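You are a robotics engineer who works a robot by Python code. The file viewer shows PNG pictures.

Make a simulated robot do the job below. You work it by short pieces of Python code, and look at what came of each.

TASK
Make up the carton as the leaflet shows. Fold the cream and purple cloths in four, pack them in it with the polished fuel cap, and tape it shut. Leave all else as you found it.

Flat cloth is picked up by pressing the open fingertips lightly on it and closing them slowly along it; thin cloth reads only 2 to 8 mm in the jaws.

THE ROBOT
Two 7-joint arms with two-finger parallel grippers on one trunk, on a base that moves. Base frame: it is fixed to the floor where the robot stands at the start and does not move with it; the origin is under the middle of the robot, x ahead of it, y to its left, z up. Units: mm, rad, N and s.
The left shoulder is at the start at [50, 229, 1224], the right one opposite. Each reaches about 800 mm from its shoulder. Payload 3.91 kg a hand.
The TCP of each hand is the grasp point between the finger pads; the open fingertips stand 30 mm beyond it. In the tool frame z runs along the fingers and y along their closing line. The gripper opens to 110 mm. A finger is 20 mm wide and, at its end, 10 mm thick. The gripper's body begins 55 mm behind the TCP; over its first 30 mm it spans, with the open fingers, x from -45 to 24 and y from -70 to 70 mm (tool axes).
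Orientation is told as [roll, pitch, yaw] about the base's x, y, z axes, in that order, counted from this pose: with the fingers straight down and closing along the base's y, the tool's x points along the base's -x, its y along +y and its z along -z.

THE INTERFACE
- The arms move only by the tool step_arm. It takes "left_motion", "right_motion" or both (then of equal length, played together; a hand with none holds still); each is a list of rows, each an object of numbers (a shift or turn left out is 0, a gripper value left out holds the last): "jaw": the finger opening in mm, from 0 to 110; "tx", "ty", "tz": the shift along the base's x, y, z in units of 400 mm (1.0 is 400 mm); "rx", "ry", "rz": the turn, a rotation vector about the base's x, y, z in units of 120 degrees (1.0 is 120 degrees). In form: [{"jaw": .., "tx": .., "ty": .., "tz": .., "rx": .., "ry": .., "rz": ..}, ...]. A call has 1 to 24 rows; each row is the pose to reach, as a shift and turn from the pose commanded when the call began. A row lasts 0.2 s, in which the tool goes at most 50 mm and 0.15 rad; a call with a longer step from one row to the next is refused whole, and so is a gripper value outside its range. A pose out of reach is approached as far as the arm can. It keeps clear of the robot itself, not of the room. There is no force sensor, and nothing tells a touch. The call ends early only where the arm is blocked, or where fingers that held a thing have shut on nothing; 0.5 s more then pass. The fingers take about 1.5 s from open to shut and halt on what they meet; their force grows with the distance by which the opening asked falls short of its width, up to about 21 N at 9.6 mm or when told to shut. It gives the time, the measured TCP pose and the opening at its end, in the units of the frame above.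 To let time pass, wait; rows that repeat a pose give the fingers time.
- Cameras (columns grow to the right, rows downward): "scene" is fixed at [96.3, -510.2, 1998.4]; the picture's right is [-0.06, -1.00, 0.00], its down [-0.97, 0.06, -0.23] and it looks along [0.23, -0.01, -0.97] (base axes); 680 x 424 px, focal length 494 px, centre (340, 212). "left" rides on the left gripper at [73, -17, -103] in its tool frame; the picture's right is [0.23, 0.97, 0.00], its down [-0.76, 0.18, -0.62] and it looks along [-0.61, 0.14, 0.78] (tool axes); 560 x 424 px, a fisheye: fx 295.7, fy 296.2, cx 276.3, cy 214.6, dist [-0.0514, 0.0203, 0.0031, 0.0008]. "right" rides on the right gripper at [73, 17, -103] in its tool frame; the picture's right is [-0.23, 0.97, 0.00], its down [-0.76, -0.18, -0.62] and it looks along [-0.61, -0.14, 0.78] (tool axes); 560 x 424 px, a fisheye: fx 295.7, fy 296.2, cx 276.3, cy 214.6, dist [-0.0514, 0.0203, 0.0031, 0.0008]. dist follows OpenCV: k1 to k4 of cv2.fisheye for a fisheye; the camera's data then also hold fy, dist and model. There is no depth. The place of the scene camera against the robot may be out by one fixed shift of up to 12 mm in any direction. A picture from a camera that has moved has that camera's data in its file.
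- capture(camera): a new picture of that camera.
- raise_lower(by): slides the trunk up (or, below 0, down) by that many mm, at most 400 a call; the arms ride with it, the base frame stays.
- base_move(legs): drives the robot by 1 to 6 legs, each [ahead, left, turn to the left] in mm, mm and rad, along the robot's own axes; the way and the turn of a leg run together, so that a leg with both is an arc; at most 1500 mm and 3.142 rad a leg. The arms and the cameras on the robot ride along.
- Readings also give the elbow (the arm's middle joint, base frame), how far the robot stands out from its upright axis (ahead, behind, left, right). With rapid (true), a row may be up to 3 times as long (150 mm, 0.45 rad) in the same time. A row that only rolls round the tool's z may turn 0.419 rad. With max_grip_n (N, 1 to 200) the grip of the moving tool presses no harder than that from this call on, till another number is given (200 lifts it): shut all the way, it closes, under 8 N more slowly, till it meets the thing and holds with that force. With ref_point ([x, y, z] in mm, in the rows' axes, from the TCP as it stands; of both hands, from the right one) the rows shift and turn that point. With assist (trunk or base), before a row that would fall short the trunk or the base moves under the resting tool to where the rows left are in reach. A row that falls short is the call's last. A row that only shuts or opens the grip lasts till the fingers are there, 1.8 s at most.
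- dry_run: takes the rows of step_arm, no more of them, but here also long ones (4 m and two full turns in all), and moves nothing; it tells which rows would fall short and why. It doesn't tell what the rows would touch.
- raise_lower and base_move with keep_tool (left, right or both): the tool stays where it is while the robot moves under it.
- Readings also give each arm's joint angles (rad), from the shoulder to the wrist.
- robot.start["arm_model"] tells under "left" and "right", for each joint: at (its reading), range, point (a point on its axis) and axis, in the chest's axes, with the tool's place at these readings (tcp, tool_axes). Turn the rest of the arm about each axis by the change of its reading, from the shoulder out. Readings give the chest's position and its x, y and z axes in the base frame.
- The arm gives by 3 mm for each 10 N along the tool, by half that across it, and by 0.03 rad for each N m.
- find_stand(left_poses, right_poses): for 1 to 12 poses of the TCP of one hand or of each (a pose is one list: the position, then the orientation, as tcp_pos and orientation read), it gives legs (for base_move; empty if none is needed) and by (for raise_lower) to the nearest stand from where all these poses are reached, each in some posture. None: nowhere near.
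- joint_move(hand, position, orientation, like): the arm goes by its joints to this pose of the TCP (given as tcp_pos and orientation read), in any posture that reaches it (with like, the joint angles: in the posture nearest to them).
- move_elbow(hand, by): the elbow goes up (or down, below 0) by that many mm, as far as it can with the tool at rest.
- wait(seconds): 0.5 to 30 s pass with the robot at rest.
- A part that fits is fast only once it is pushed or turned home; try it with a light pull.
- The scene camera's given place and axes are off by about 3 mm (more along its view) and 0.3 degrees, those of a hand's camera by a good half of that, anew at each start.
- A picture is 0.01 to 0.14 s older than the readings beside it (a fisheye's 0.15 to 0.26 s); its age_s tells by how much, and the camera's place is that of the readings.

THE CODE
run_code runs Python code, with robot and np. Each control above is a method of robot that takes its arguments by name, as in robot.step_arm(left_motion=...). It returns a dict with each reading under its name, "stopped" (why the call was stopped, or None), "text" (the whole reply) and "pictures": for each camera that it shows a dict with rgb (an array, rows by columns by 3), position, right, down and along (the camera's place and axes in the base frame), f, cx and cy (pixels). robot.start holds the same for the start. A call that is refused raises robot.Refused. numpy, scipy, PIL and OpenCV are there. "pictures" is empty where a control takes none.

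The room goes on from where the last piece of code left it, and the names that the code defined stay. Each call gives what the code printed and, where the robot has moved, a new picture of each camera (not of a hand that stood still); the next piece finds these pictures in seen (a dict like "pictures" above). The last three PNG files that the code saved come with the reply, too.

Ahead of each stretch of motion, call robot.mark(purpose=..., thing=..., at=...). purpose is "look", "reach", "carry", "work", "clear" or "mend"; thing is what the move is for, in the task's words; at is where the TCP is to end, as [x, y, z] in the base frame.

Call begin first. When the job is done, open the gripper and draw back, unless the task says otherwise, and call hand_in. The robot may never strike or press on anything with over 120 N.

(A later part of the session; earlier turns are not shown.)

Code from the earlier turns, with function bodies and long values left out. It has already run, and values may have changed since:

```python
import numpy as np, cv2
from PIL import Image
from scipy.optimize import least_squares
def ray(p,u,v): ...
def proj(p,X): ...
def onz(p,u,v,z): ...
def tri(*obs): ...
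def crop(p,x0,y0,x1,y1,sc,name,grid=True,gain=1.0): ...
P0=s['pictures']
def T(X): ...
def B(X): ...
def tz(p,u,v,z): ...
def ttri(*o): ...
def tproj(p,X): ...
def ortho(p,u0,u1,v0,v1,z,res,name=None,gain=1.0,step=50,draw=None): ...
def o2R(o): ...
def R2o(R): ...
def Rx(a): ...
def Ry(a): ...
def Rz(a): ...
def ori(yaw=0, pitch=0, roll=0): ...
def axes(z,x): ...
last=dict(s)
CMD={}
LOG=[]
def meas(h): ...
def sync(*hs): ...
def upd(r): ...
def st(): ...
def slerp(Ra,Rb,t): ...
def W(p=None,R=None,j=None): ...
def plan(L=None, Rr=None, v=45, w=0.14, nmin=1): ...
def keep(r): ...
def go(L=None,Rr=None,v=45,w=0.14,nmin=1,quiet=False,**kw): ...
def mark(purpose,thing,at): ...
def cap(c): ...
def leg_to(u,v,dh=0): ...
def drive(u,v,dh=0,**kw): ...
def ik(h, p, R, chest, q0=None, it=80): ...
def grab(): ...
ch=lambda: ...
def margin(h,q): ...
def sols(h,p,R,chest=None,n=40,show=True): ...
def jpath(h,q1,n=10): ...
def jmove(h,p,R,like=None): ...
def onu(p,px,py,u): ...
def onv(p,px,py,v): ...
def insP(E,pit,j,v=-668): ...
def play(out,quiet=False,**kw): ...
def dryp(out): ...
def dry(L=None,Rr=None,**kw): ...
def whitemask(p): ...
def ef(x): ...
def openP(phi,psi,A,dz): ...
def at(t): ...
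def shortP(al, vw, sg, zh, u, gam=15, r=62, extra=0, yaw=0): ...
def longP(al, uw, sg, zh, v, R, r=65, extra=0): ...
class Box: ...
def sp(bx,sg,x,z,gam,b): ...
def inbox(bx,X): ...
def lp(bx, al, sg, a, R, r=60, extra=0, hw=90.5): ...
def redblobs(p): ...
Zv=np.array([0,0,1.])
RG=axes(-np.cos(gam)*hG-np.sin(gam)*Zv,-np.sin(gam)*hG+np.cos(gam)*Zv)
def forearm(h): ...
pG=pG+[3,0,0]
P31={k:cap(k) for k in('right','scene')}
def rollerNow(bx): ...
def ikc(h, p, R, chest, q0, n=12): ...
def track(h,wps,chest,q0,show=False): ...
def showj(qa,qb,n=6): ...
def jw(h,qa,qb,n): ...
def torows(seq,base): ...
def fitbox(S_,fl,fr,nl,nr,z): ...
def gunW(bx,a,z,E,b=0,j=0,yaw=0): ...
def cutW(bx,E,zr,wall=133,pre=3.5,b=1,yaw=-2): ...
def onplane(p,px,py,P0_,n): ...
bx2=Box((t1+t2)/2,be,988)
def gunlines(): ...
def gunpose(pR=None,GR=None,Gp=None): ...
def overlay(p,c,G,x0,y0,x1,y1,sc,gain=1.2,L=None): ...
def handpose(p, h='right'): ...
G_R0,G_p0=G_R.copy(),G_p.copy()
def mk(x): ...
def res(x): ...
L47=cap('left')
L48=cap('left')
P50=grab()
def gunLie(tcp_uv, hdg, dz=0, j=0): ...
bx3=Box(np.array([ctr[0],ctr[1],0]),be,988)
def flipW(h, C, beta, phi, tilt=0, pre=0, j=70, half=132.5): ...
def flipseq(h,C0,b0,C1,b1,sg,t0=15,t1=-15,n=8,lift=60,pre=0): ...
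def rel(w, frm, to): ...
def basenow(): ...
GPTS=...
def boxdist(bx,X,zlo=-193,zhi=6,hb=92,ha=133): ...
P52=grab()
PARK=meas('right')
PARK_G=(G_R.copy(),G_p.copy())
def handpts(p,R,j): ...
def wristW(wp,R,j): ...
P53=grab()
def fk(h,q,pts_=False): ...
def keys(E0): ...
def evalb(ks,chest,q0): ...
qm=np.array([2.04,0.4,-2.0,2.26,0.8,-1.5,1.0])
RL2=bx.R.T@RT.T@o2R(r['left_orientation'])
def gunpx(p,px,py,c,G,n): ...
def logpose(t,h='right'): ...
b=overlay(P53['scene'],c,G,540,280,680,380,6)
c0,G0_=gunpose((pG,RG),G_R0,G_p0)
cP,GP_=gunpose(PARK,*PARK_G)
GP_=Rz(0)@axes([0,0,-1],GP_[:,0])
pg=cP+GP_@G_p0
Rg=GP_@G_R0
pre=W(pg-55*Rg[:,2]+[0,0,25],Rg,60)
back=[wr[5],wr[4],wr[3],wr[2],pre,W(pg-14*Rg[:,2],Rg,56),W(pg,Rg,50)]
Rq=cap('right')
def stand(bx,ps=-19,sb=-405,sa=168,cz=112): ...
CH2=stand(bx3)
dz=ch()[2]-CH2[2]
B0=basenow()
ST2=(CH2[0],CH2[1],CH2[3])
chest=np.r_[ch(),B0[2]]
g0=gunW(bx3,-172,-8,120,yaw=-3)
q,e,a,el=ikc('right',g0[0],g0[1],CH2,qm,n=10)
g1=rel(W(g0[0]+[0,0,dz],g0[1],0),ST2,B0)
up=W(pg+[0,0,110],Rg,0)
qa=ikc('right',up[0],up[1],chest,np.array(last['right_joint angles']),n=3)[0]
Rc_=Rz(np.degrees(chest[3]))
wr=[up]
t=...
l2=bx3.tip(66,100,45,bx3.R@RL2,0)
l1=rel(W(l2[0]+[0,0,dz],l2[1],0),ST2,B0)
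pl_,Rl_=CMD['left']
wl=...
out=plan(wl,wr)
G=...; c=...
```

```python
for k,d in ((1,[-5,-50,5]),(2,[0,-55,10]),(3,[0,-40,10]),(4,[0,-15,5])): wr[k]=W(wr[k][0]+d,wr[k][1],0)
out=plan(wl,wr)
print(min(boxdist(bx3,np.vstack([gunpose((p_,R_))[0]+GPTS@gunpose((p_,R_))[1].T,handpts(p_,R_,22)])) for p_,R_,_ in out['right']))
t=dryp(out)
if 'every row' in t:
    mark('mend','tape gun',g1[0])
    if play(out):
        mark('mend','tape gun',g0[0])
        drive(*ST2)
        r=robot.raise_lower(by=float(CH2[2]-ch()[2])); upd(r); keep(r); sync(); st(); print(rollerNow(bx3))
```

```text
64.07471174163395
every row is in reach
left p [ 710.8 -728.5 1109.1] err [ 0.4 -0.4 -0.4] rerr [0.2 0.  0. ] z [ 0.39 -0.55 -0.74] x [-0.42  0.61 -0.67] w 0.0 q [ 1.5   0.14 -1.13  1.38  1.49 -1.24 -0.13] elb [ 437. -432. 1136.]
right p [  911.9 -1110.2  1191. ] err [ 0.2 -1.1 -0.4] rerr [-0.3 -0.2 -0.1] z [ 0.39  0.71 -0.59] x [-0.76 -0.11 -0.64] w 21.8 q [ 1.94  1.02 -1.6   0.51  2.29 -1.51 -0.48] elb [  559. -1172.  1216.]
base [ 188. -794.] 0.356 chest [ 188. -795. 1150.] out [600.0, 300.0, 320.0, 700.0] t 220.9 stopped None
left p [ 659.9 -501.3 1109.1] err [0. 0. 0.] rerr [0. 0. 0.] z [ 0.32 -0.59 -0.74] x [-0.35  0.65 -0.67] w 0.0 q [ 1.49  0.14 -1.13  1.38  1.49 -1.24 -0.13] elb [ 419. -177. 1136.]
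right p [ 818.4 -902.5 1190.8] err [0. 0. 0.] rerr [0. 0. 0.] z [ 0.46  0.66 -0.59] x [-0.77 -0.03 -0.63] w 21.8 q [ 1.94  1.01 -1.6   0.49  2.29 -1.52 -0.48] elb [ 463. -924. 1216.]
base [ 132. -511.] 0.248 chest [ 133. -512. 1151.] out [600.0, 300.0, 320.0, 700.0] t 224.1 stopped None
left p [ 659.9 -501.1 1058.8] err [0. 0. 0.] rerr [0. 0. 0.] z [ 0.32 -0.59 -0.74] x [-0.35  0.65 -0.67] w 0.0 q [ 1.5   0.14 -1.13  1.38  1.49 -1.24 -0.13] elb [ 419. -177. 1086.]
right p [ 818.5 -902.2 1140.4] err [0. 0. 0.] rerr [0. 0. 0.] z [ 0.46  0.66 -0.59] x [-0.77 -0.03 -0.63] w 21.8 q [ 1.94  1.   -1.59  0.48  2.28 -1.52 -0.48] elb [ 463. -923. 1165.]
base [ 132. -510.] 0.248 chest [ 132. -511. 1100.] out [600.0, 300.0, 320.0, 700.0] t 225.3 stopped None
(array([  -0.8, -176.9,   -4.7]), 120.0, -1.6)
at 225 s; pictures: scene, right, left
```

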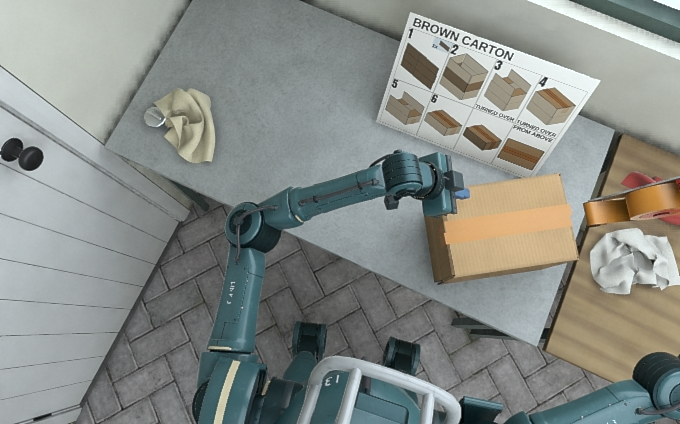

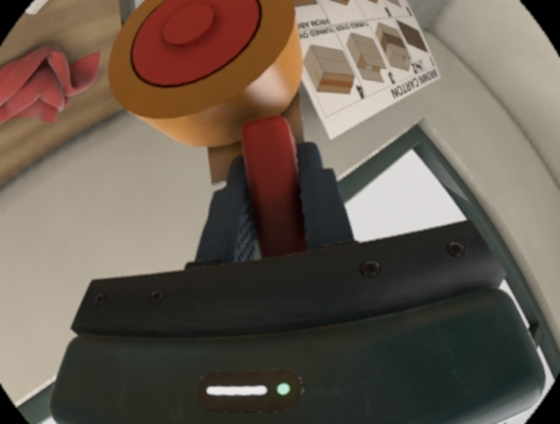

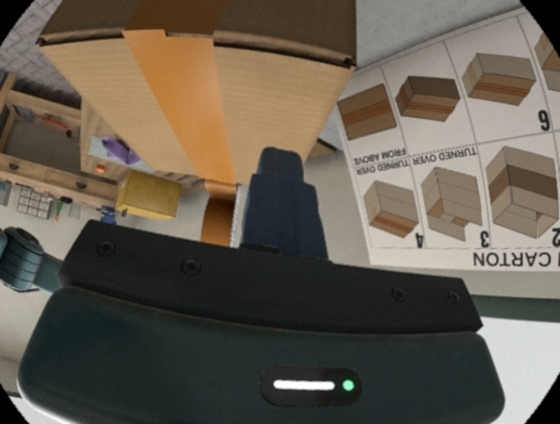

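```python
P54=grab(); c,G=gunpose()
def boxlines(bx,z0=5,z1=-92,ha=132.5,hb=91.5,sh=0):
    f=lambda b,a,z: bx.p(b,a+sh*b,z)
    L=[np.array([f(hb,ha,z),f(hb,-ha,z),f(-hb,-ha,z),f(-hb,ha,z),f(hb,ha,z)]) for z in(z0,z1)]
    L.append(np.array([f(0,-ha,z0),f(0,ha,z0)])); return L
sh=np.tan(np.radians(3.2))
Lb=[l for l in boxlines(bx3,sh=sh)]
Lg=[c+l@G.T for l in gunlines()[:4]]
Image.fromarray(overlay(P54['scene'],np.zeros(3),np.eye(3),420,150,680,300,5,L=Lb+Lg)).save('a.png')
Image.fromarray(overlay(P54['left'],np.zeros(3),np.eye(3),20,0,380,260,3,L=Lb+Lg[:2])).save('b.png')
```

```text
at 225 s; pictures: a.png, b.png
```

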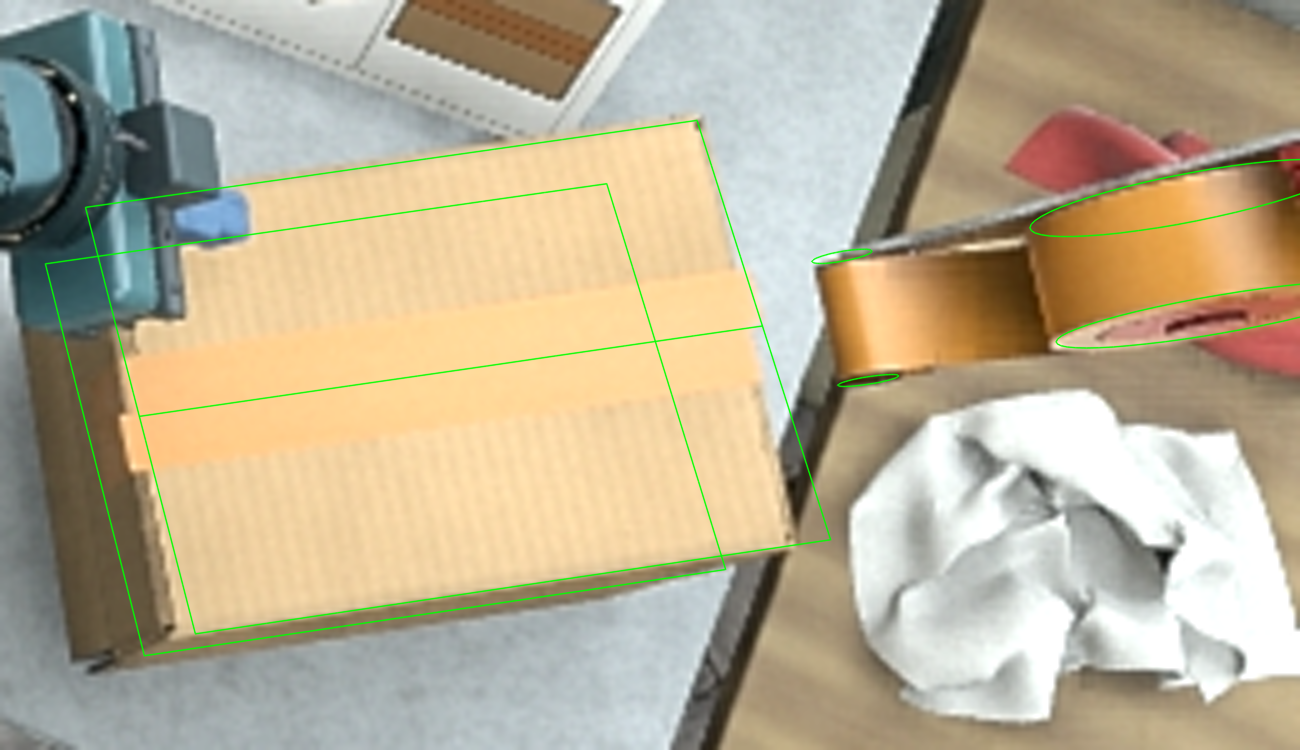

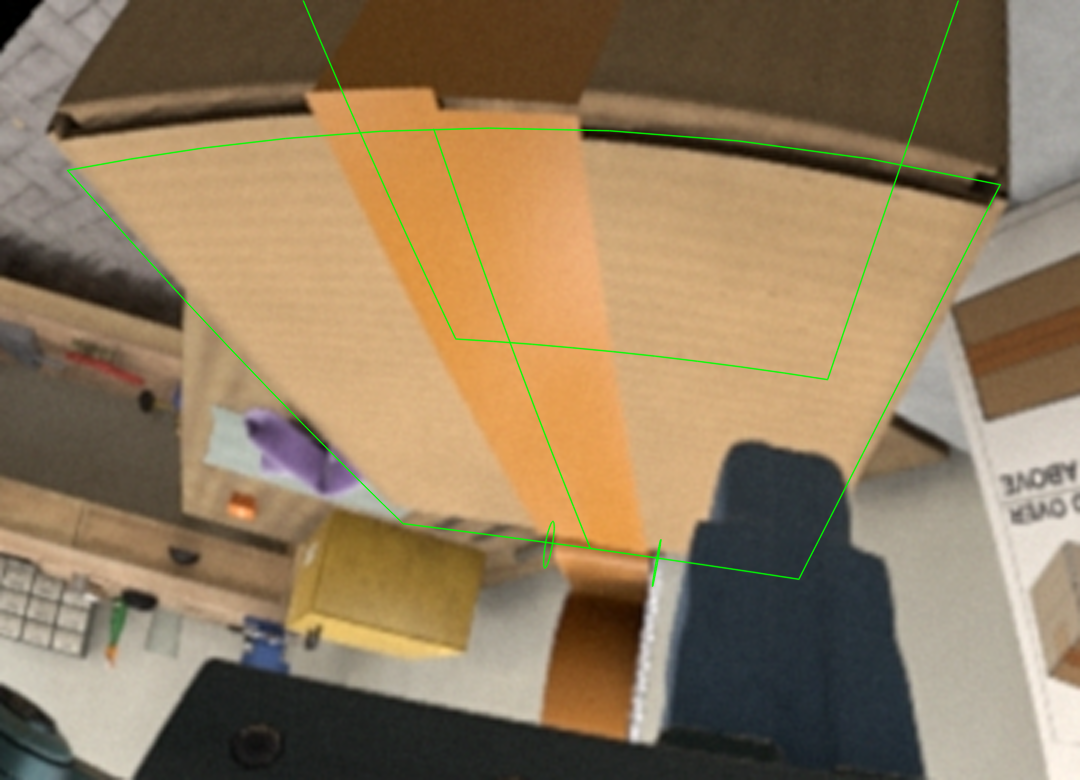

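```python
wl=[bx3.tip(66,100,16,RL2,0),bx3.tip(66,100,4.5,RL2,0),None]
wr=[gunW(bx3,-160,-32,120,yaw=-3),gunW(bx3,-150,-42,120,yaw=-3),gunW(bx3,-133.5,-42,120,yaw=-3)]
S1=[gunW(bx3,*k) for k in [(-133.5,8,116,0,0,-3),(-128,15,108,0,0,-2),(-100,15.5,95),(-60,15.5,80),(40,15.5,55),(112,15.5,42)]]
S2=[gunW(bx3,*k,yaw=-3) for k in [(128,16,40),(139,14,38),(143,7,36),(140.5,-2,33),(138.5,-12,26),(138.5,-52,22)]]
t=dry(wl+[None]*12,wr+S1+S2)
if 'every row' in t:
    mark('mend','tape on the carton bottom',wr[-1][0])
    go(wl,wr,v=[30,8,6]); print(rollerNow(bx3))
```

```text
every row is in reach
left p [ 667.1 -494.2 1021.3] err [-1.6  0.4  6.6] rerr [-0.7 -0.3 -0. ] z [-0.05 -0.68 -0.73] x [ 0.07  0.73 -0.68] w 0.0 q [ 1.44 -0.01 -1.04  0.94  1.77 -1.49 -0.98] elb [ 429. -221. 1070.]
right p [ 794.9 -866.9 1103.8] err [-0.7 -1.6  0.7] rerr [-0.8 -0.6 -0.2] z [ 0.47  0.65 -0.6 ] x [-0.77 -0.03 -0.64] w 21.8 q [ 1.86  1.24 -1.57  1.    2.25 -1.28 -0.3 ] elb [ 418. -970. 1135.]
base [ 132. -510.] 0.248 chest [ 132. -511. 1100.] out [620.0, 300.0, 300.0, 660.0] t 227.6 stopped None
(array([  -1. , -137.1,  -43.5]), 119.0, -1.6)
at 228 s; pictures: scene, right, left
```

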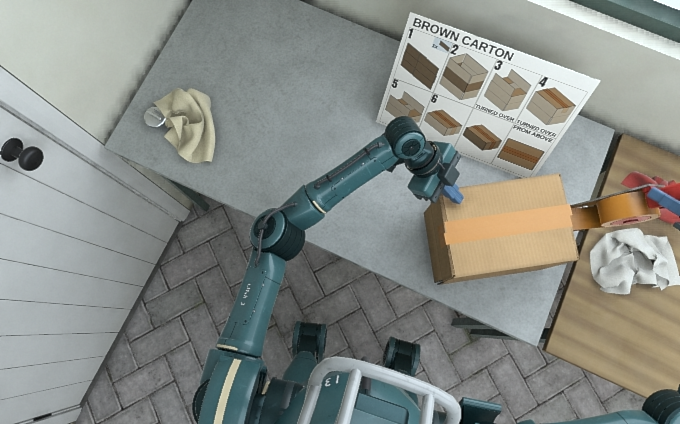

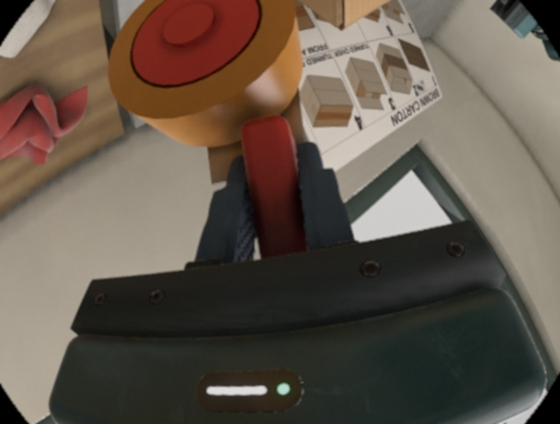

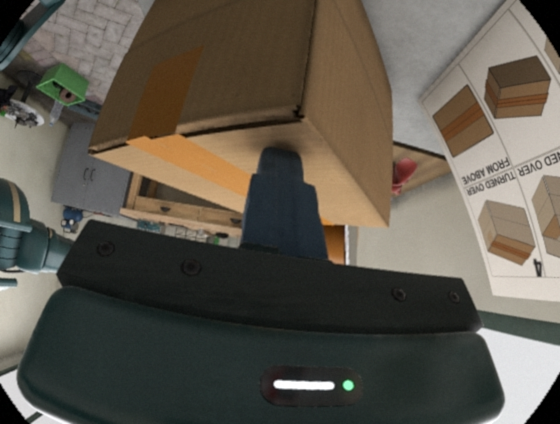

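```python
P55=grab()
wr=[gunW(bx3,-126,-40,120,yaw=-3),gunW(bx3,-126,-6,118,yaw=-3)]
mark('mend','tape on the carton bottom',wr[-1][0])
go(Rr=wr,v=[5,9]); print(rollerNow(bx3))
```

```text
left p [ 666.6 -494.  1021.3] err [-2.1  0.7  6.6] rerr [-0.7 -0.2 -0.1] z [-0.05 -0.68 -0.73] x [ 0.07  0.73 -0.68] w 0.0 q [ 1.44 -0.01 -1.04  0.94  1.77 -1.5  -0.98] elb [ 429. -221. 1070.]
right p [ 788.  -856.3 1143.3] err [-0.7 -2.  -0.3] rerr [-1.3 -0.7 -0.2] z [ 0.48  0.63 -0.61] x [-0.75 -0.06 -0.65] w 22.4 q [ 1.94  1.22 -1.54  1.03  2.16 -1.33 -0.22] elb [ 419. -968. 1146.]
base [ 132. -510.] 0.248 chest [ 132. -511. 1100.] out [620.0, 300.0, 300.0, 640.0] t 229.4 stopped None
(array([  -1.7, -131.4,   -9.4]), 116.5, -1.4)
at 229 s; pictures: scene, right
```

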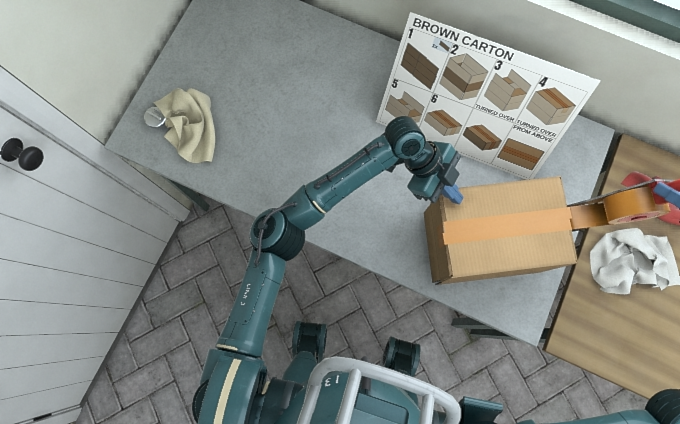

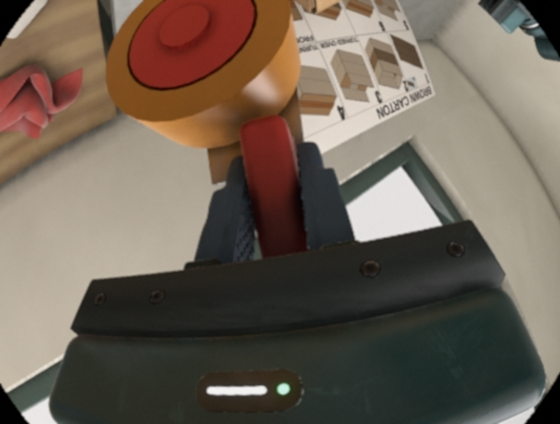

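```python
P56=grab()
def track_box(Pa,Pb,bx,z=993):
    # planar shift and turn of the carton's top between two scene pictures
    f=lambda p: cv2.GaussianBlur(cv2.cvtColor(ortho(p,450,900,-880,-430,z,1.0),cv2.COLOR_RGB2LAB)[...,2].astype(np.float32),(0,0),1.5)
    A,B_=f(Pa),f(Pb); m=np.zeros(A.shape,np.uint8)
    c=[bx.p(b,a,0) for b,a in((105,60),(105,-110),(-97,-110),(-97,145),(40,145),(40,60))]
    cv2.fillPoly(m,[np.array([[-430-q[1],900-q[0]] for q in c]).astype(np.int32)],255)
    _,M=cv2.findTransformECC(A,B_,np.eye(2,3,dtype=np.float32),cv2.MOTION_EUCLIDEAN,(3,200,1e-6),m,1)
    q=M@[-430-bx.c[1],900-bx.c[0],1]; be=np.degrees(np.arctan2(bx.R[1,0],bx.R[0,0]))-np.degrees(np.arctan2(M[1,0],M[0,0]))
    return Box(np.array([900-q[1],-430-q[0],0]),be,bx.zh),be
bx4,be4=track_box(P50['scene'],P56['scene'],bx3); print(bx4.c,be4)
c,G=gunpose(); Lg=[c+l@G.T for l in gunlines()[:4]]
Image.fromarray(overlay(P56['scene'],np.zeros(3),np.eye(3),420,150,680,300,5,L=boxlines(bx4,sh=-sh)+Lg)).save('a.png')
print(rollerNow(bx4))
```

```text
[ 673.712 -651.232    0.   ] 33.09095300900031
(array([   2. , -113.7,   -9.4]), 116.5, -1.3)
at 229 s; pictures: a.png
```

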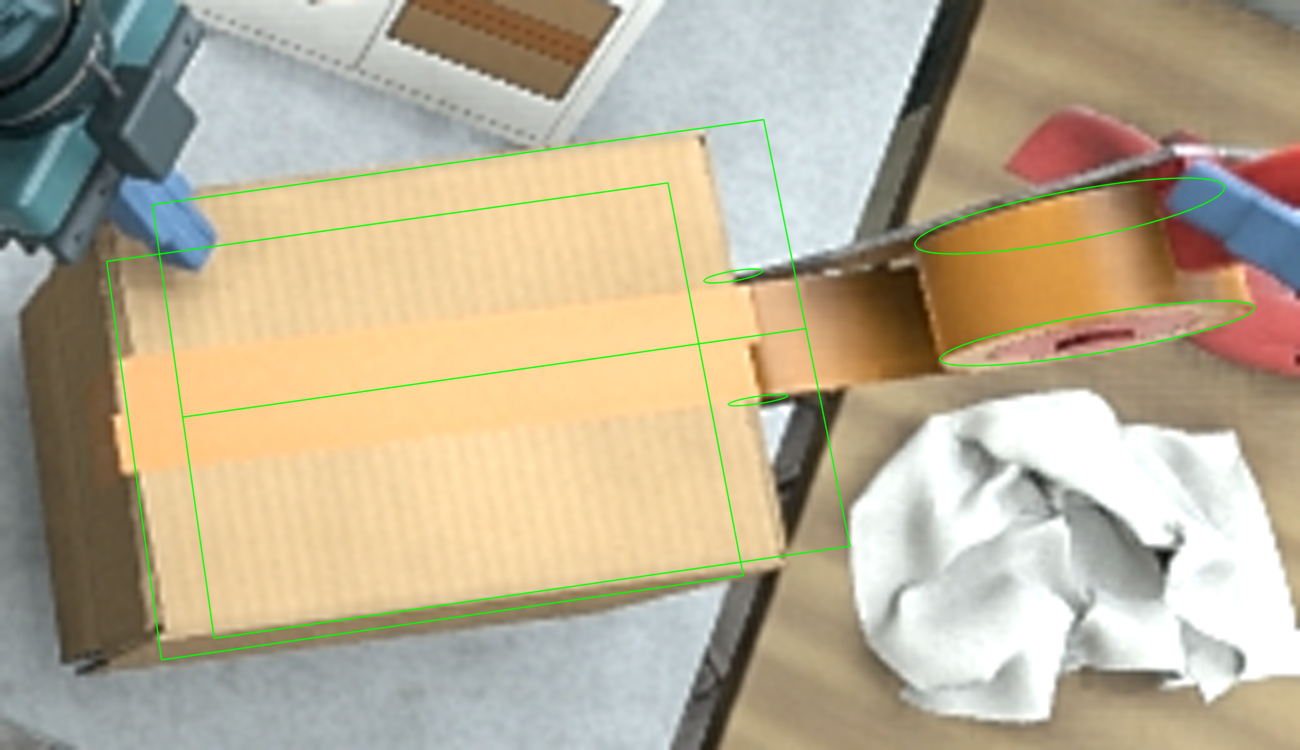

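```python
def turned(bx,d,piv=(66,100)):
    pv_=bx.p(*piv,0)*[1,1,0]; return Box(pv_+Rz(d)@(bx.c-pv_),np.degrees(np.arctan2(bx.R[1,0],bx.R[0,0]))+d,bx.zh)
bx4=turned(bx3,-1.75); print(rollerNow(bx4))
S1=[gunW(bx4,*k) for k in [(-129,8,115,2,0,-2),(-126,15,108,1,0,-1),(-100,15.5,95),(-60,15.5,80),(40,15.5,55),(112,15.5,42)]]
mark('mend','tape on the carton bottom',S1[-1][0])
go(Rr=S1,v=[10,14,25,30,30,30],w=0.1); print(rollerNow(bx4))
S57=cap('scene'); L57=cap('left')
c,G=gunpose(); Lg=[c+l@G.T for l in gunlines()[:4]]
Image.fromarray(overlay(S57,np.zeros(3),np.eye(3),360,150,620,300,5,L=boxlines(bx4,sh=-sh)+Lg)).save('a.png')
Image.fromarray(overlay(L57,np.zeros(3),np.eye(3),60,30,330,230,4,gain=1.4,L=boxlines(bx4,sh=-sh)+Lg[:2])).save('b.png')
```

```text
(array([   5.4, -133.4,   -9.4]), 116.6, -0.6)
left p [ 666.5 -494.1 1021.1] err [-2.2  0.6  6.4] rerr [-0.7 -0.3 -0. ] z [-0.05 -0.68 -0.73] x [ 0.07  0.73 -0.68] w 0.0 q [ 1.44 -0.01 -1.04  0.94  1.77 -1.49 -0.98] elb [ 429. -221. 1070.]
right p [ 527.6 -437.  1164.5] err [-0.6  0.5  0.3] rerr [-0.1 -0.1 -0.2] z [ 0.89 -0.05 -0.45] x [-0.3  -0.82 -0.49] w 21.8 q [ 2.46  0.17 -1.75  2.05  1.4  -1.73  1.06] elb [ 437. -705. 1338.]
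base [ 132. -510.] 0.248 chest [ 131. -511. 1100.] out [620.0, 300.0, 300.0, 320.0] t 235.3 stopped None
(array([ -0.6, 112.3,  16.2]), 41.8, 0.1)
at 235 s; pictures: scene, right, a.png, b.png
```

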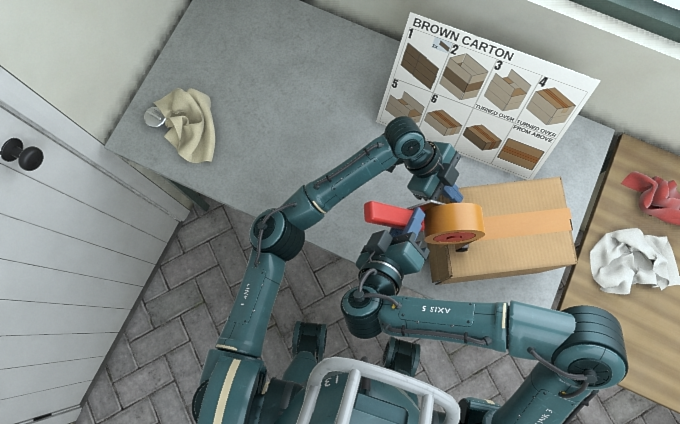

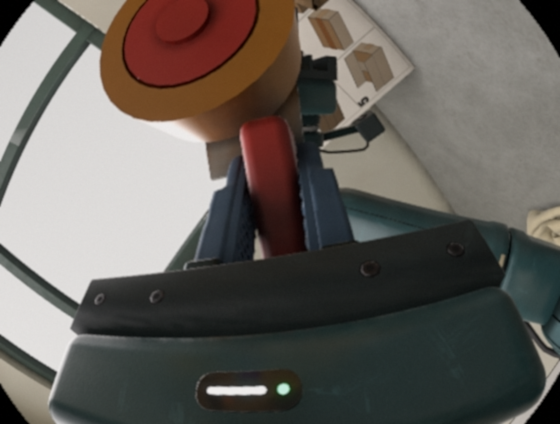

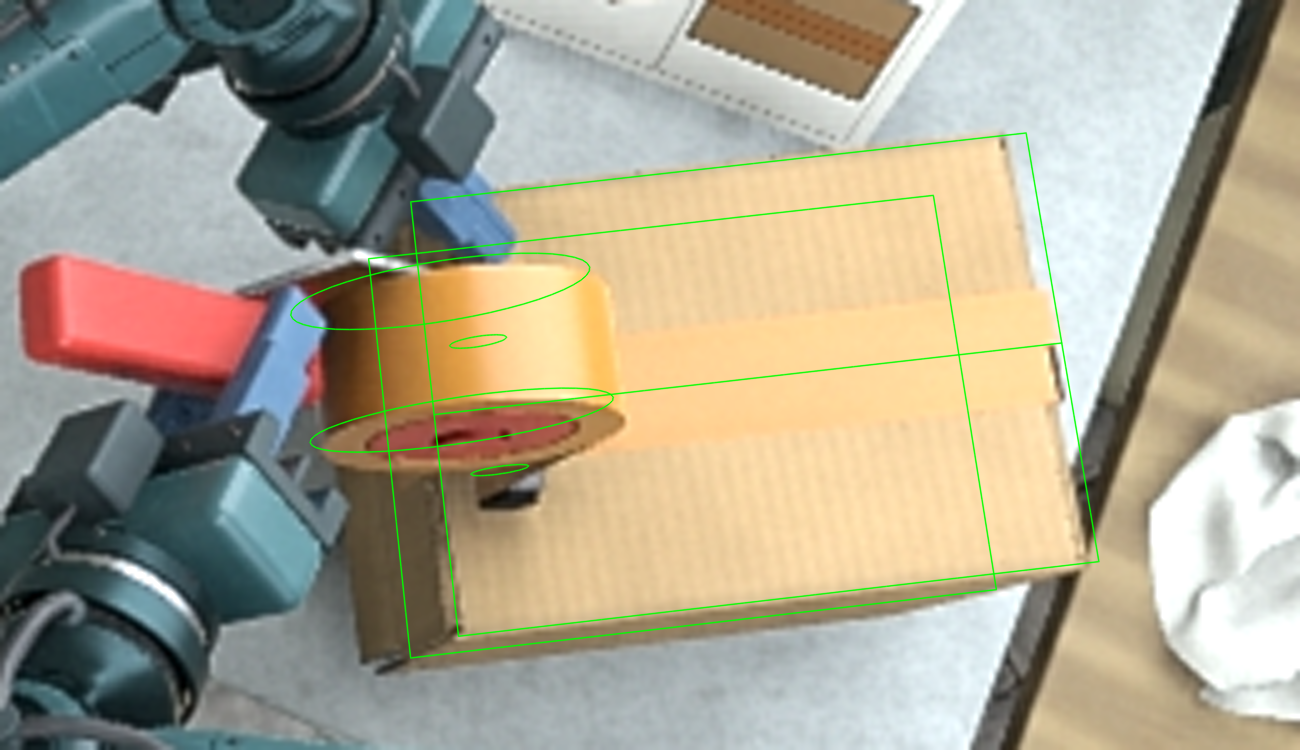

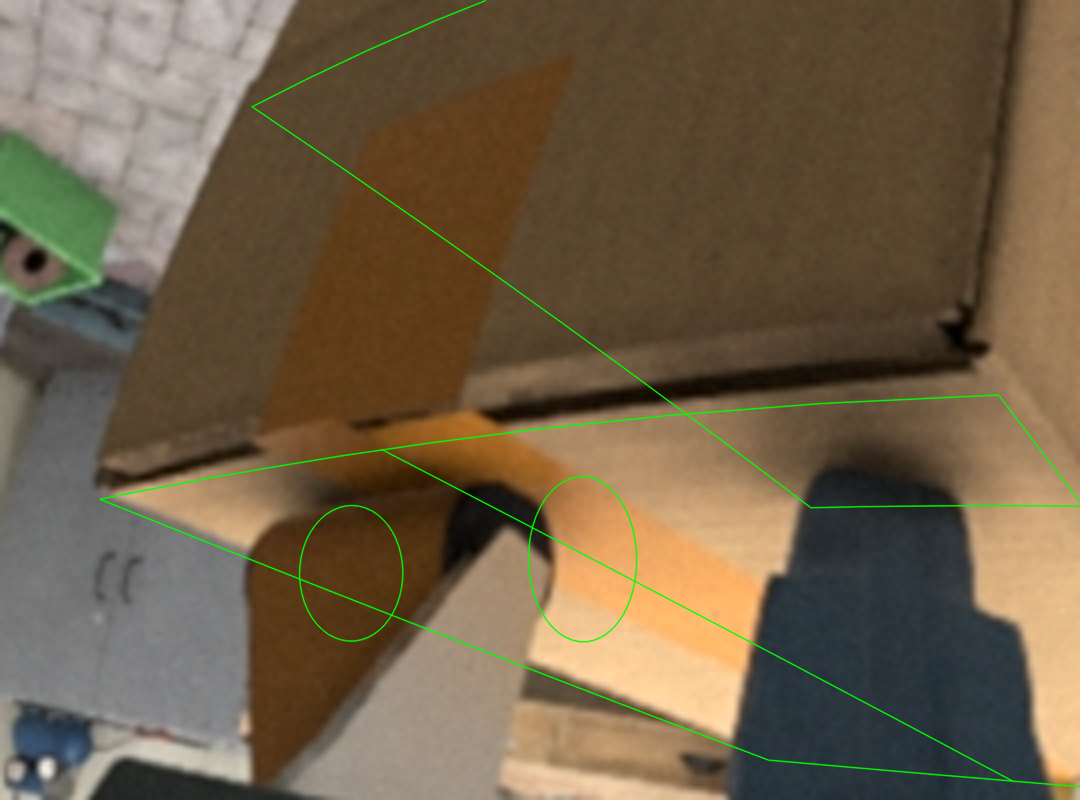

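```python
P57=grab()
feat=np.array([[105,58,-30],[0,0,-27],[293,45.7,16],[293,23.9,-16]],float)
obs_=np.array([[462,440],[510,502],[62,255],[24,352]])/5+[360,150]-.5
def res(x):
    c,G=gunpose(None,*mk(x)); return np.r_[(tproj(S57,c+feat@G.T)-obs_).ravel(),x[1]*.3,x[2]*.3]
s=least_squares(res,[0,0,0]); print(s.x,res(s.x).round(1))
GRn,Gpn=mk(s.x); c2,G2=gunpose(None,GRn,Gpn); print(inbox(bx4,c2))
Lg=[c2+l@G2.T for l in gunlines()]
Image.fromarray(overlay(S57,np.zeros(3),np.eye(3),360,170,520,290,7,L=Lg)).save('a.png')
Image.fromarray(overlay(L57,np.zeros(3),np.eye(3),100,110,260,220,7,gain=1.3,L=Lg[:2])).save('b.png')
for q in [(180,132.5),(147,135.5),(125,139),(85,150),(304,116)]:
    print(q,inbox(bx4,onplane(L57,*q,bx4.p(0,0,5),Zv)).round(1),inbox(bx4,onplane(L57,*q,bx4.p(0,0,3),Zv)).round(1))
```

```text
[-4.785 -0.532 -4.663] [ 0.5  1.4 -1.8 -0.6  0.7 -1.5  0.1  1.4 -0.2 -1.4]
[-12.783 112.209  16.063]
(180, 132.5) [ 26.5 137.4   5. ] [ 22.5 134.1   3. ]
(147, 135.5) [  2.9 141.2   5. ] [ -1.9 138.1   3. ]
(125, 139) [-17.7 143.2   5. ] [-23.3 140.1   3. ]
(85, 150) [-78.3 143.4   5. ] [-86.  140.3   3. ]
(304, 116) [ 93.3 137.5   5. ] [ 91.7 134.2   3. ]
at 235 s; pictures: a.png, b.png
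```

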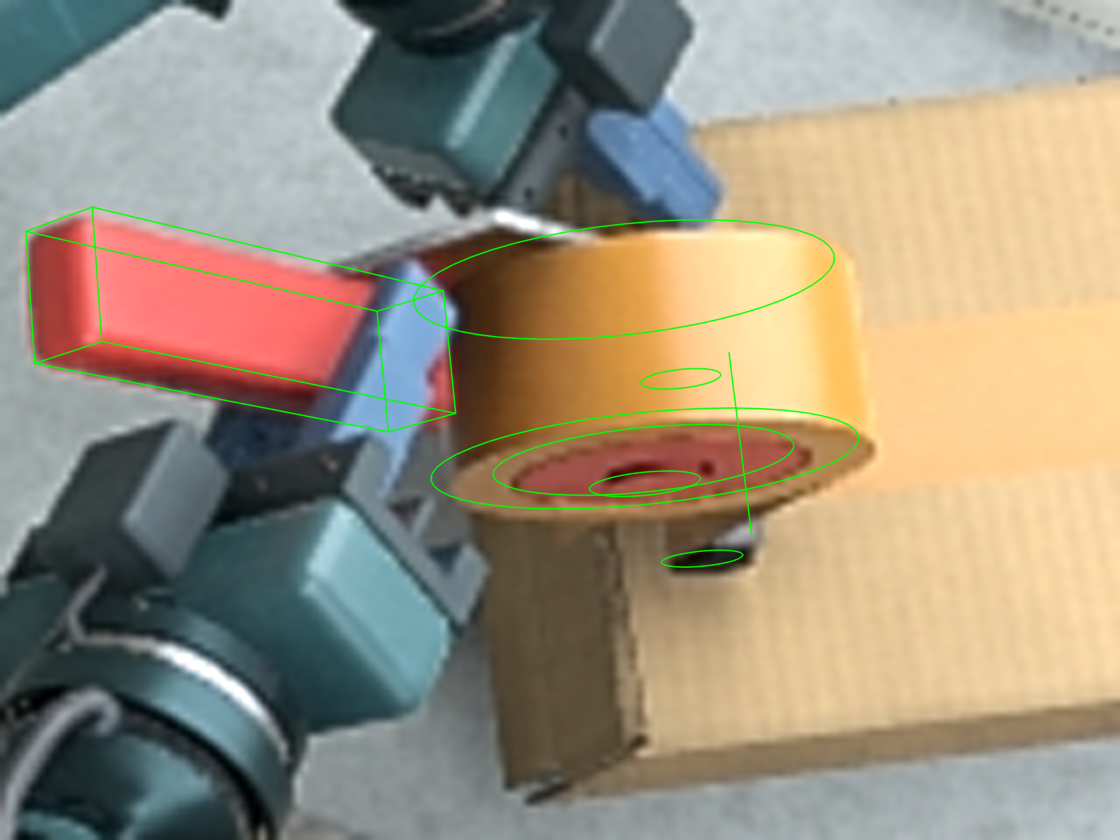

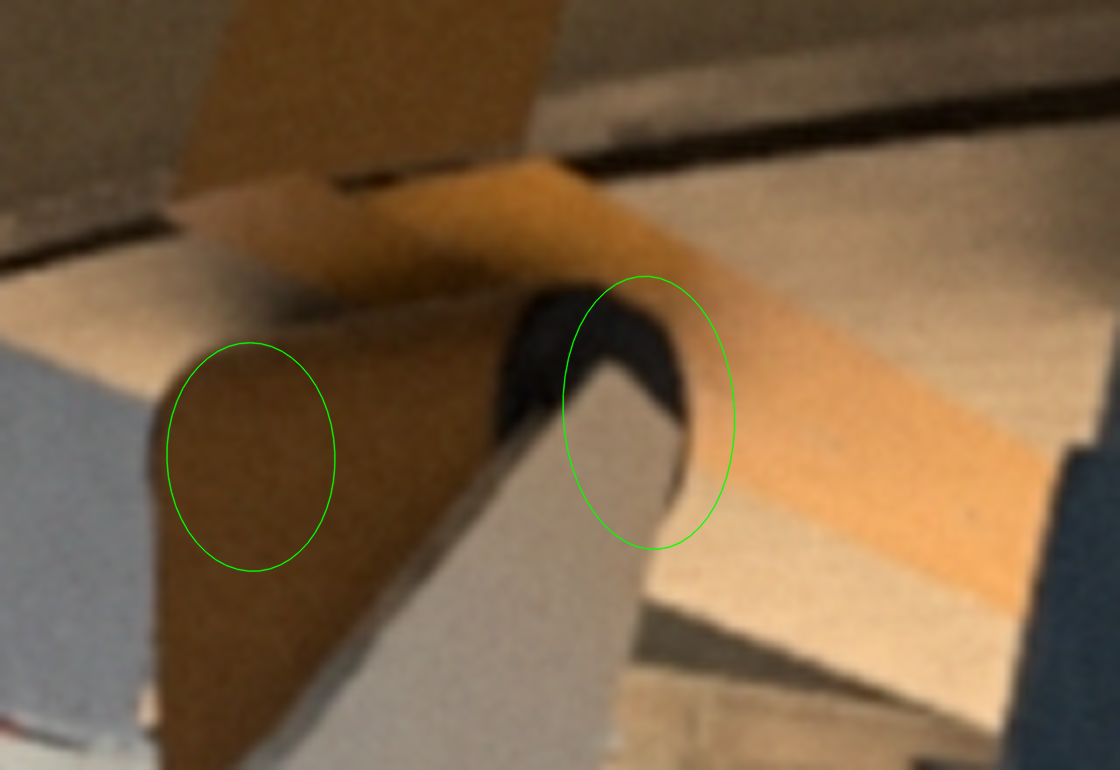

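```python
G_R,G_p=mk([-4.5,0,-2]); print(rollerNow(bx4))
S2=[gunW(bx4,*k[:4],yaw=k[4]) for k in [(118,15,42,-3,-1),(124,12.5,41,1,-1.5),(132,13,40,1,-2),(141.5,12,38,1,-3),(145,5,36,1,-3),(142.5,-3,33,1,-3),(140,-12,26,1,-3),(140,-52,22,1,-3)]]
t=dry(Rr=S2)
if 'every row' in t:
    mark('mend','tape on the carton bottom',S2[-1][0])
    go(Rr=S2[:6],v=12,w=0.08); print(rollerNow(bx4))
    L58=cap('left'); c,G=gunpose(); Lg=[c+l@G.T for l in gunlines()[:2]]
    Image.fromarray(overlay(L58,np.zeros(3),np.eye(3),60,30,260,230,5,gain=1.4,L=Lg)).save('a.png')
```

```text
(array([-14.5, 112. ,  15.8]), 41.8, 4.6)
every row is in reach
left p [ 666.6 -494.3 1021.1] err [-2.1  0.4  6.4] rerr [-0.7 -0.3 -0. ] z [-0.05 -0.68 -0.73] x [ 0.07  0.73 -0.68] w 0.0 q [ 1.44 -0.01 -1.04  0.94  1.77 -1.49 -0.98] elb [ 429. -221. 1069.]
right p [ 503.9 -385.8 1122. ] err [-1.6  1.6 -1.9] rerr [1.7 1.1 0.5] z [ 0.93 -0.07 -0.36] x [-0.24 -0.86 -0.45] w 22.1 q [ 2.48 -0.11 -1.84  1.97  1.38 -1.72  1.18] elb [ 411. -623. 1337.]
base [ 132. -510.] 0.248 chest [ 131. -511. 1100.] out [620.0, 300.0, 300.0, 300.0] t 237.6 stopped None
(array([  1.4, 149.7, -10.1]), 35.0, 2.2)
at 238 s; pictures: scene, right, a.png
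```

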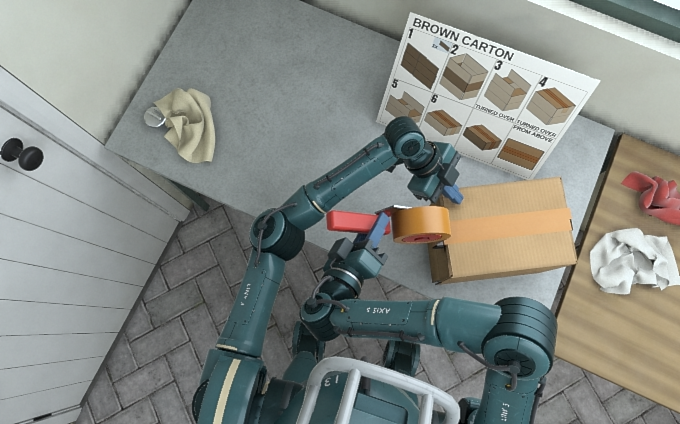

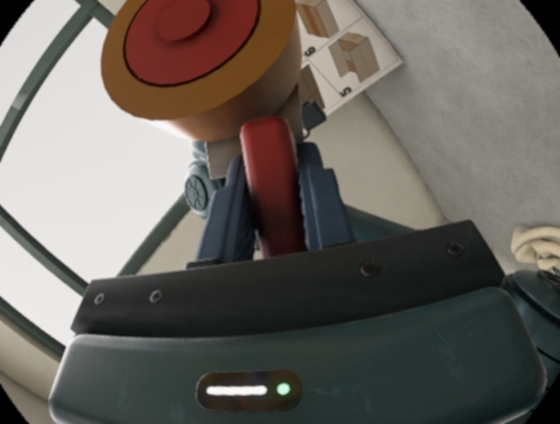

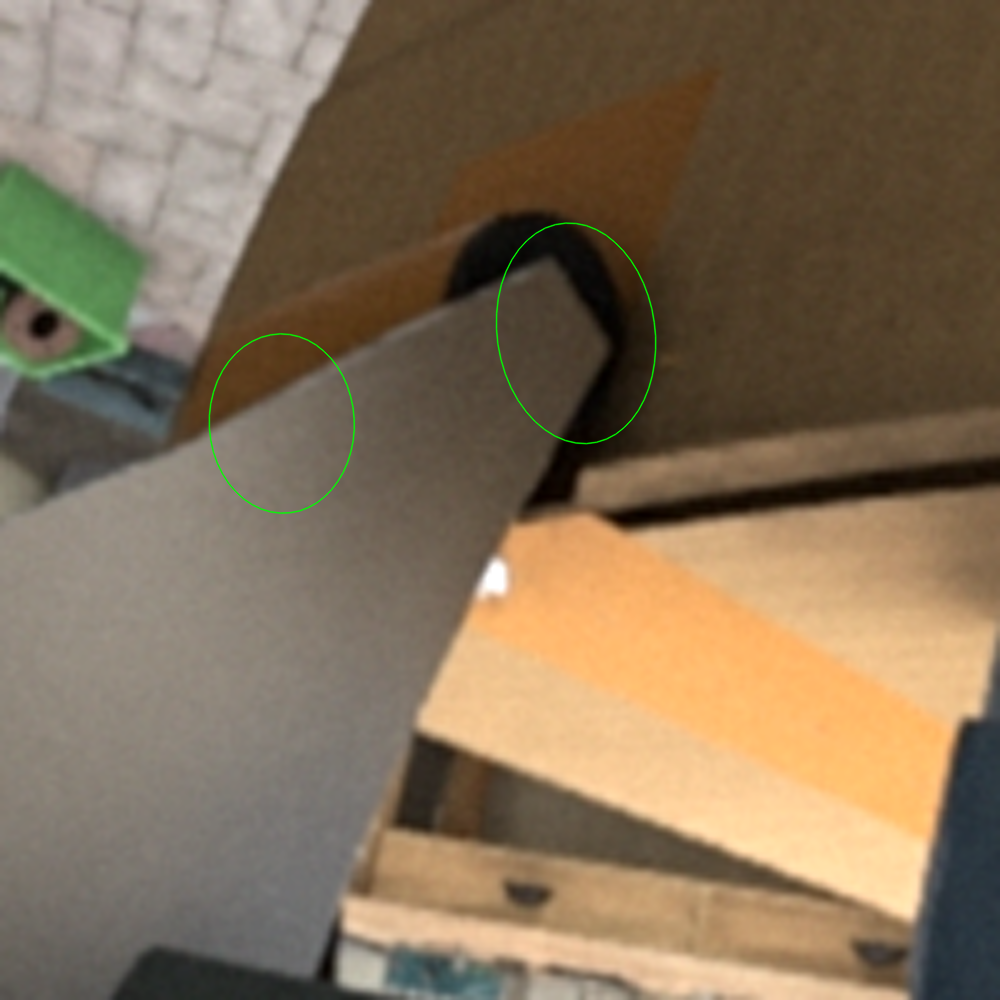

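```python
P58=grab()
print([ (r['time_s'],r['stopped']) for r in LOG[-4:]]); print([r for r in LOG if 'left_tcp_pos' in r][-1]['text'])
Image.fromarray(overlay(P58['scene'],np.zeros(3),np.eye(3),300,150,480,330,6,L=[c+l@G.T for l in gunlines()[:2]]+boxlines(bx4,sh=-sh)[:1])).save('a.png')
for q in [(165,72.5),(185,98),(150,88)]: print(inbox(bx4,onplane(L58,*q,bx4.p(28,0,0),bx4.R[:,0])).round(1))
print('L47',[inbox(bx2,onplane(L47,*q,bx2.p(28,0,0),bx2.R[:,0])).round(1) for q in [(165,92),(185,115),(151,104)]])
print('L48',[inbox(bx2,onplane(L48,*q,bx2.p(28,0,0),bx2.R[:,0])).round(1) for q in [(188,33),(205.5,52),(178,39)]])
crop(L58,0,0,560,424,2,'b.png',gain=1.3)
```

```text
[(227.6, None), (229.4, None), (235.3, None), (237.6, None)]
time_s: 237.6
left_tcp_pos: [350.3, -752.3, 1021.1]
left_orientation: [0.014, -0.75, -2.159]
left_width: 0.0
left_joint angles: [1.44, -0.009, -1.04, 0.939, 1.766, -1.492, -0.979]
left_elbow: [272.1, -398.9, 1069.2]
right_tcp_pos: [259.0, -579.4, 1122.0]
right_orientation: [-1.157, -0.463, 0.808]
right_width: 22.1
right_joint angles: [2.477, -0.11, -1.84, 1.97, 1.382, -1.719, 1.185]
right_elbow: [64.0, -743.1, 1337.0]
right joints allow a turn about the tool's z of: [1.92, -4.189]
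trunk travel left (down, up): [-320.0, 183.0]
robot x, y, heading: [-127.1, -511.7, -0.249]
stands out: [620.0, 300.0, 300.0, 300.0]
chest position: [-128.0, -511.4, 1099.8]
chest axes: [[0.9687, -0.2481, 0.0008], [0.2481, 0.9687, -0.0007], [-0.0006, 0.0009, 1.0]]
[ 28.  159.4 -18.1]
[ 28.  141.7 -12.7]
[ 28.  164.3  -6.1]
L47 [array([ 28. , 154.6, -13.3]), array([ 28. , 137.8,  -7.6]), array([ 28. , 160. ,  -3.4])]
L48 [array([ 28. , 154.9, -55.8]), array([ 28. , 138.1, -52.4]), array([ 28. , 159.4, -47.4])]
at 238 s; pictures: a.png, b.png
```

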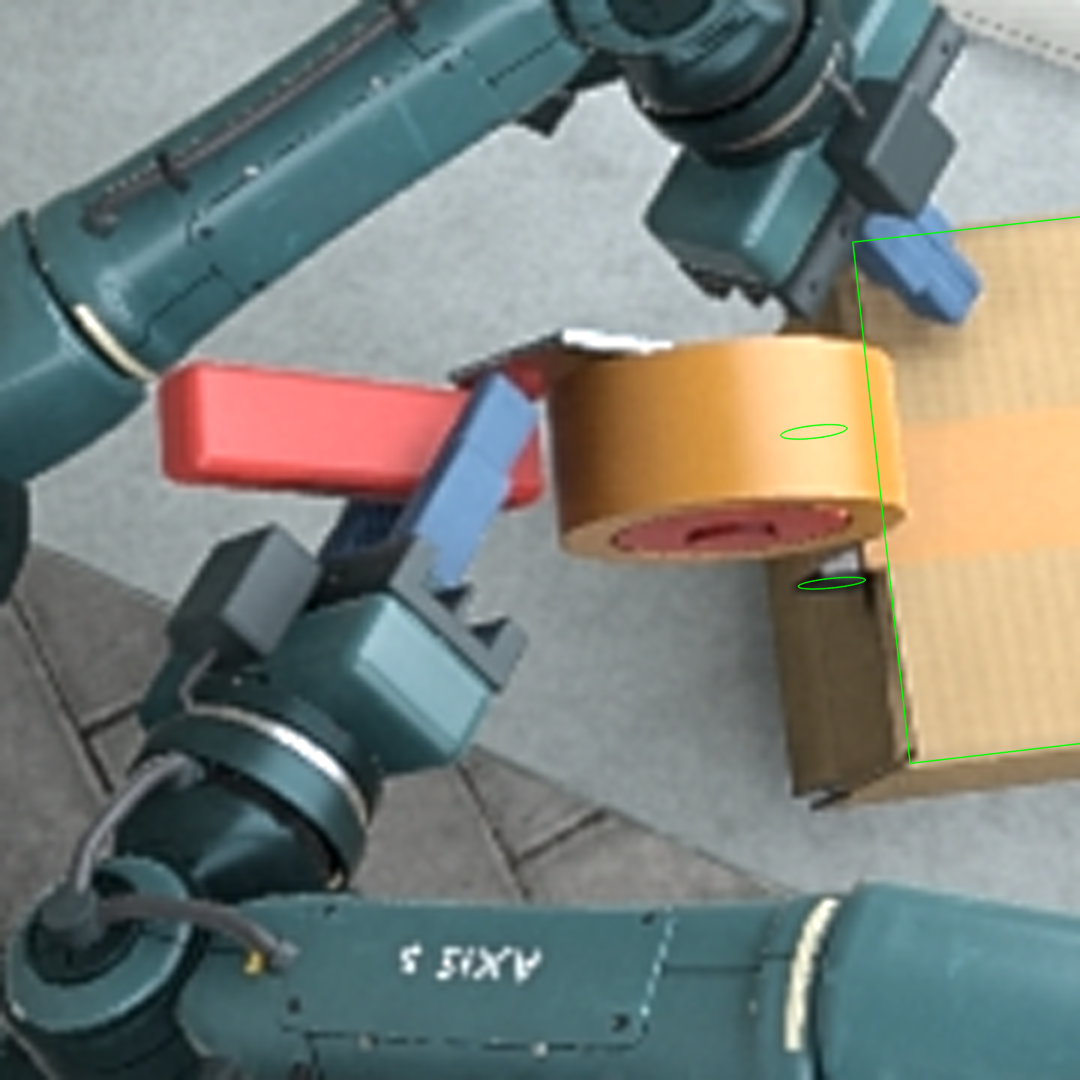

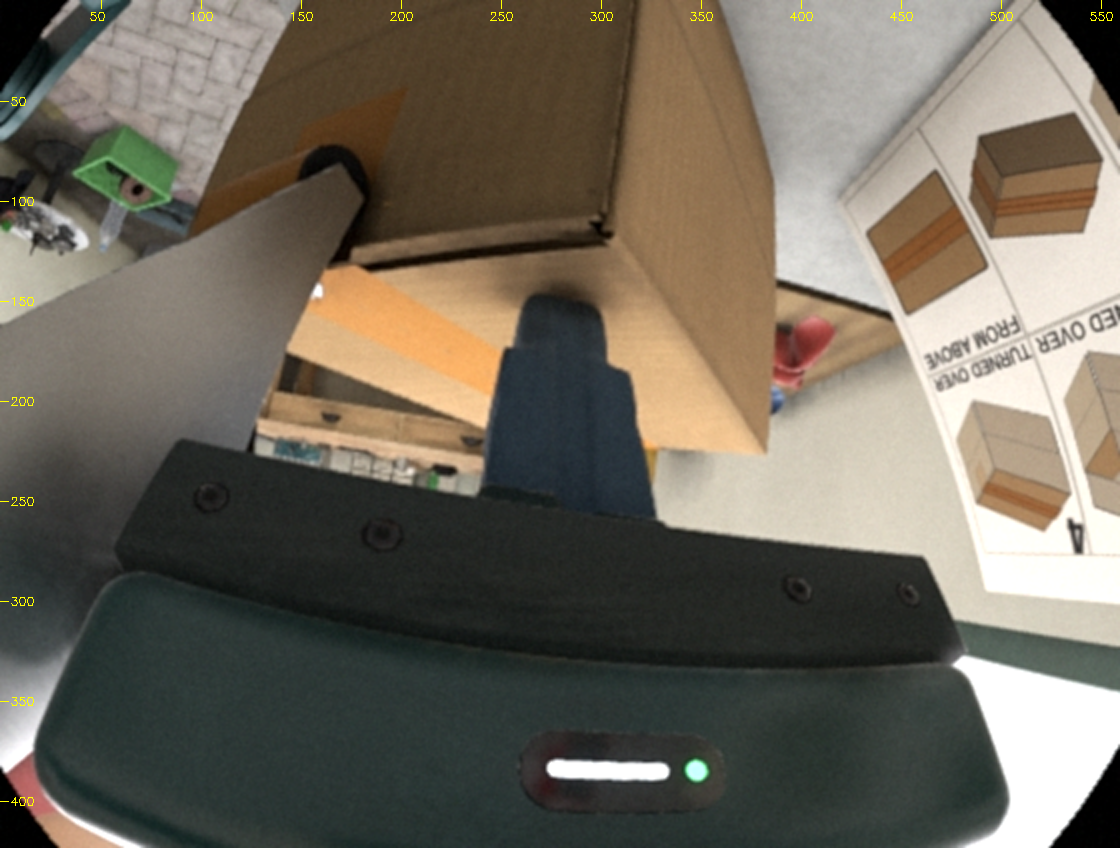

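```python
def cutW(bx,E,zr,wall=133,pre=3.5,b=1,yaw=-2):
    d=max(11.5,-26.6*np.cos(np.radians(E+75)))
    return gunW(bx,wall+d-pre,zr,E,b,yaw=yaw)
wp=[gunW(bx4,144,-14,25,1,yaw=-3),gunW(bx4,144.5,-52,22,1,yaw=-3)]+[cutW(bx4,E,-52,wall=137,pre=pr_,b=1,yaw=-3) for E,pr_ in((34,4),(44,4),(52,4),(58,4))]
mark('mend','tape on the carton bottom',wp[-1][0])
go(Rr=wp,v=12,w=0.09); print(rollerNow(bx4))
wp=[gunW(bx4,180,-40,50,-4,yaw=-3)]
mark('clear','tape gun',wp[-1][0])
go(Rr=wp,v=14,w=0.09)
L59=cap('left'); crop(L59,60,0,260,200,4,'b.png',gain=1.5)
```

```text
left p [ 666.9 -494.3 1021.1] err [-1.8  0.3  6.4] rerr [-0.7 -0.3 -0.1] z [-0.05 -0.68 -0.73] x [ 0.07  0.73 -0.68] w 0.0 q [ 1.44 -0.01 -1.04  0.94  1.77 -1.49 -0.98] elb [ 429. -221. 1069.]
right p [ 534.3 -443.1 1125.6] err [-1.4  0.8  0.3] rerr [0.2 0.1 0.1] z [ 0.84  0.09 -0.53] x [-0.35 -0.66 -0.67] w 23.2 q [ 2.4   0.28 -1.79  2.17  1.32 -1.57  1.33] elb [ 455. -734. 1320.]
base [ 132. -510.] 0.248 chest [ 131. -511. 1100.] out [620.0, 300.0, 300.0, 360.0] t 242.6 stopped None
(array([  0.3, 153.5, -52.1]), 58.3, 1.6)
left p [ 666.9 -494.3 1021.1] err [-1.8  0.3  6.4] rerr [-0.7 -0.3 -0.1] z [-0.05 -0.68 -0.73] x [ 0.07  0.73 -0.68] w 0.0 q [ 1.44 -0.01 -1.04  0.94  1.77 -1.49 -0.98] elb [ 429. -221. 1069.]
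right p [ 503.8 -399.4 1124.6] err [-0.4  0.1 -0.1] rerr [-0.  -0.2  0.2] z [ 0.88  0.03 -0.47] x [-0.3  -0.74 -0.6 ] w 22.1 q [ 2.42  0.04 -1.76  2.05  1.37 -1.67  1.32] elb [ 437. -663. 1330.]
base [ 132. -510.] 0.248 chest [ 131. -511. 1100.] out [620.0, 300.0, 300.0, 300.0] t 243.9 stopped None
at 244 s; pictures: scene, right, b.png
```

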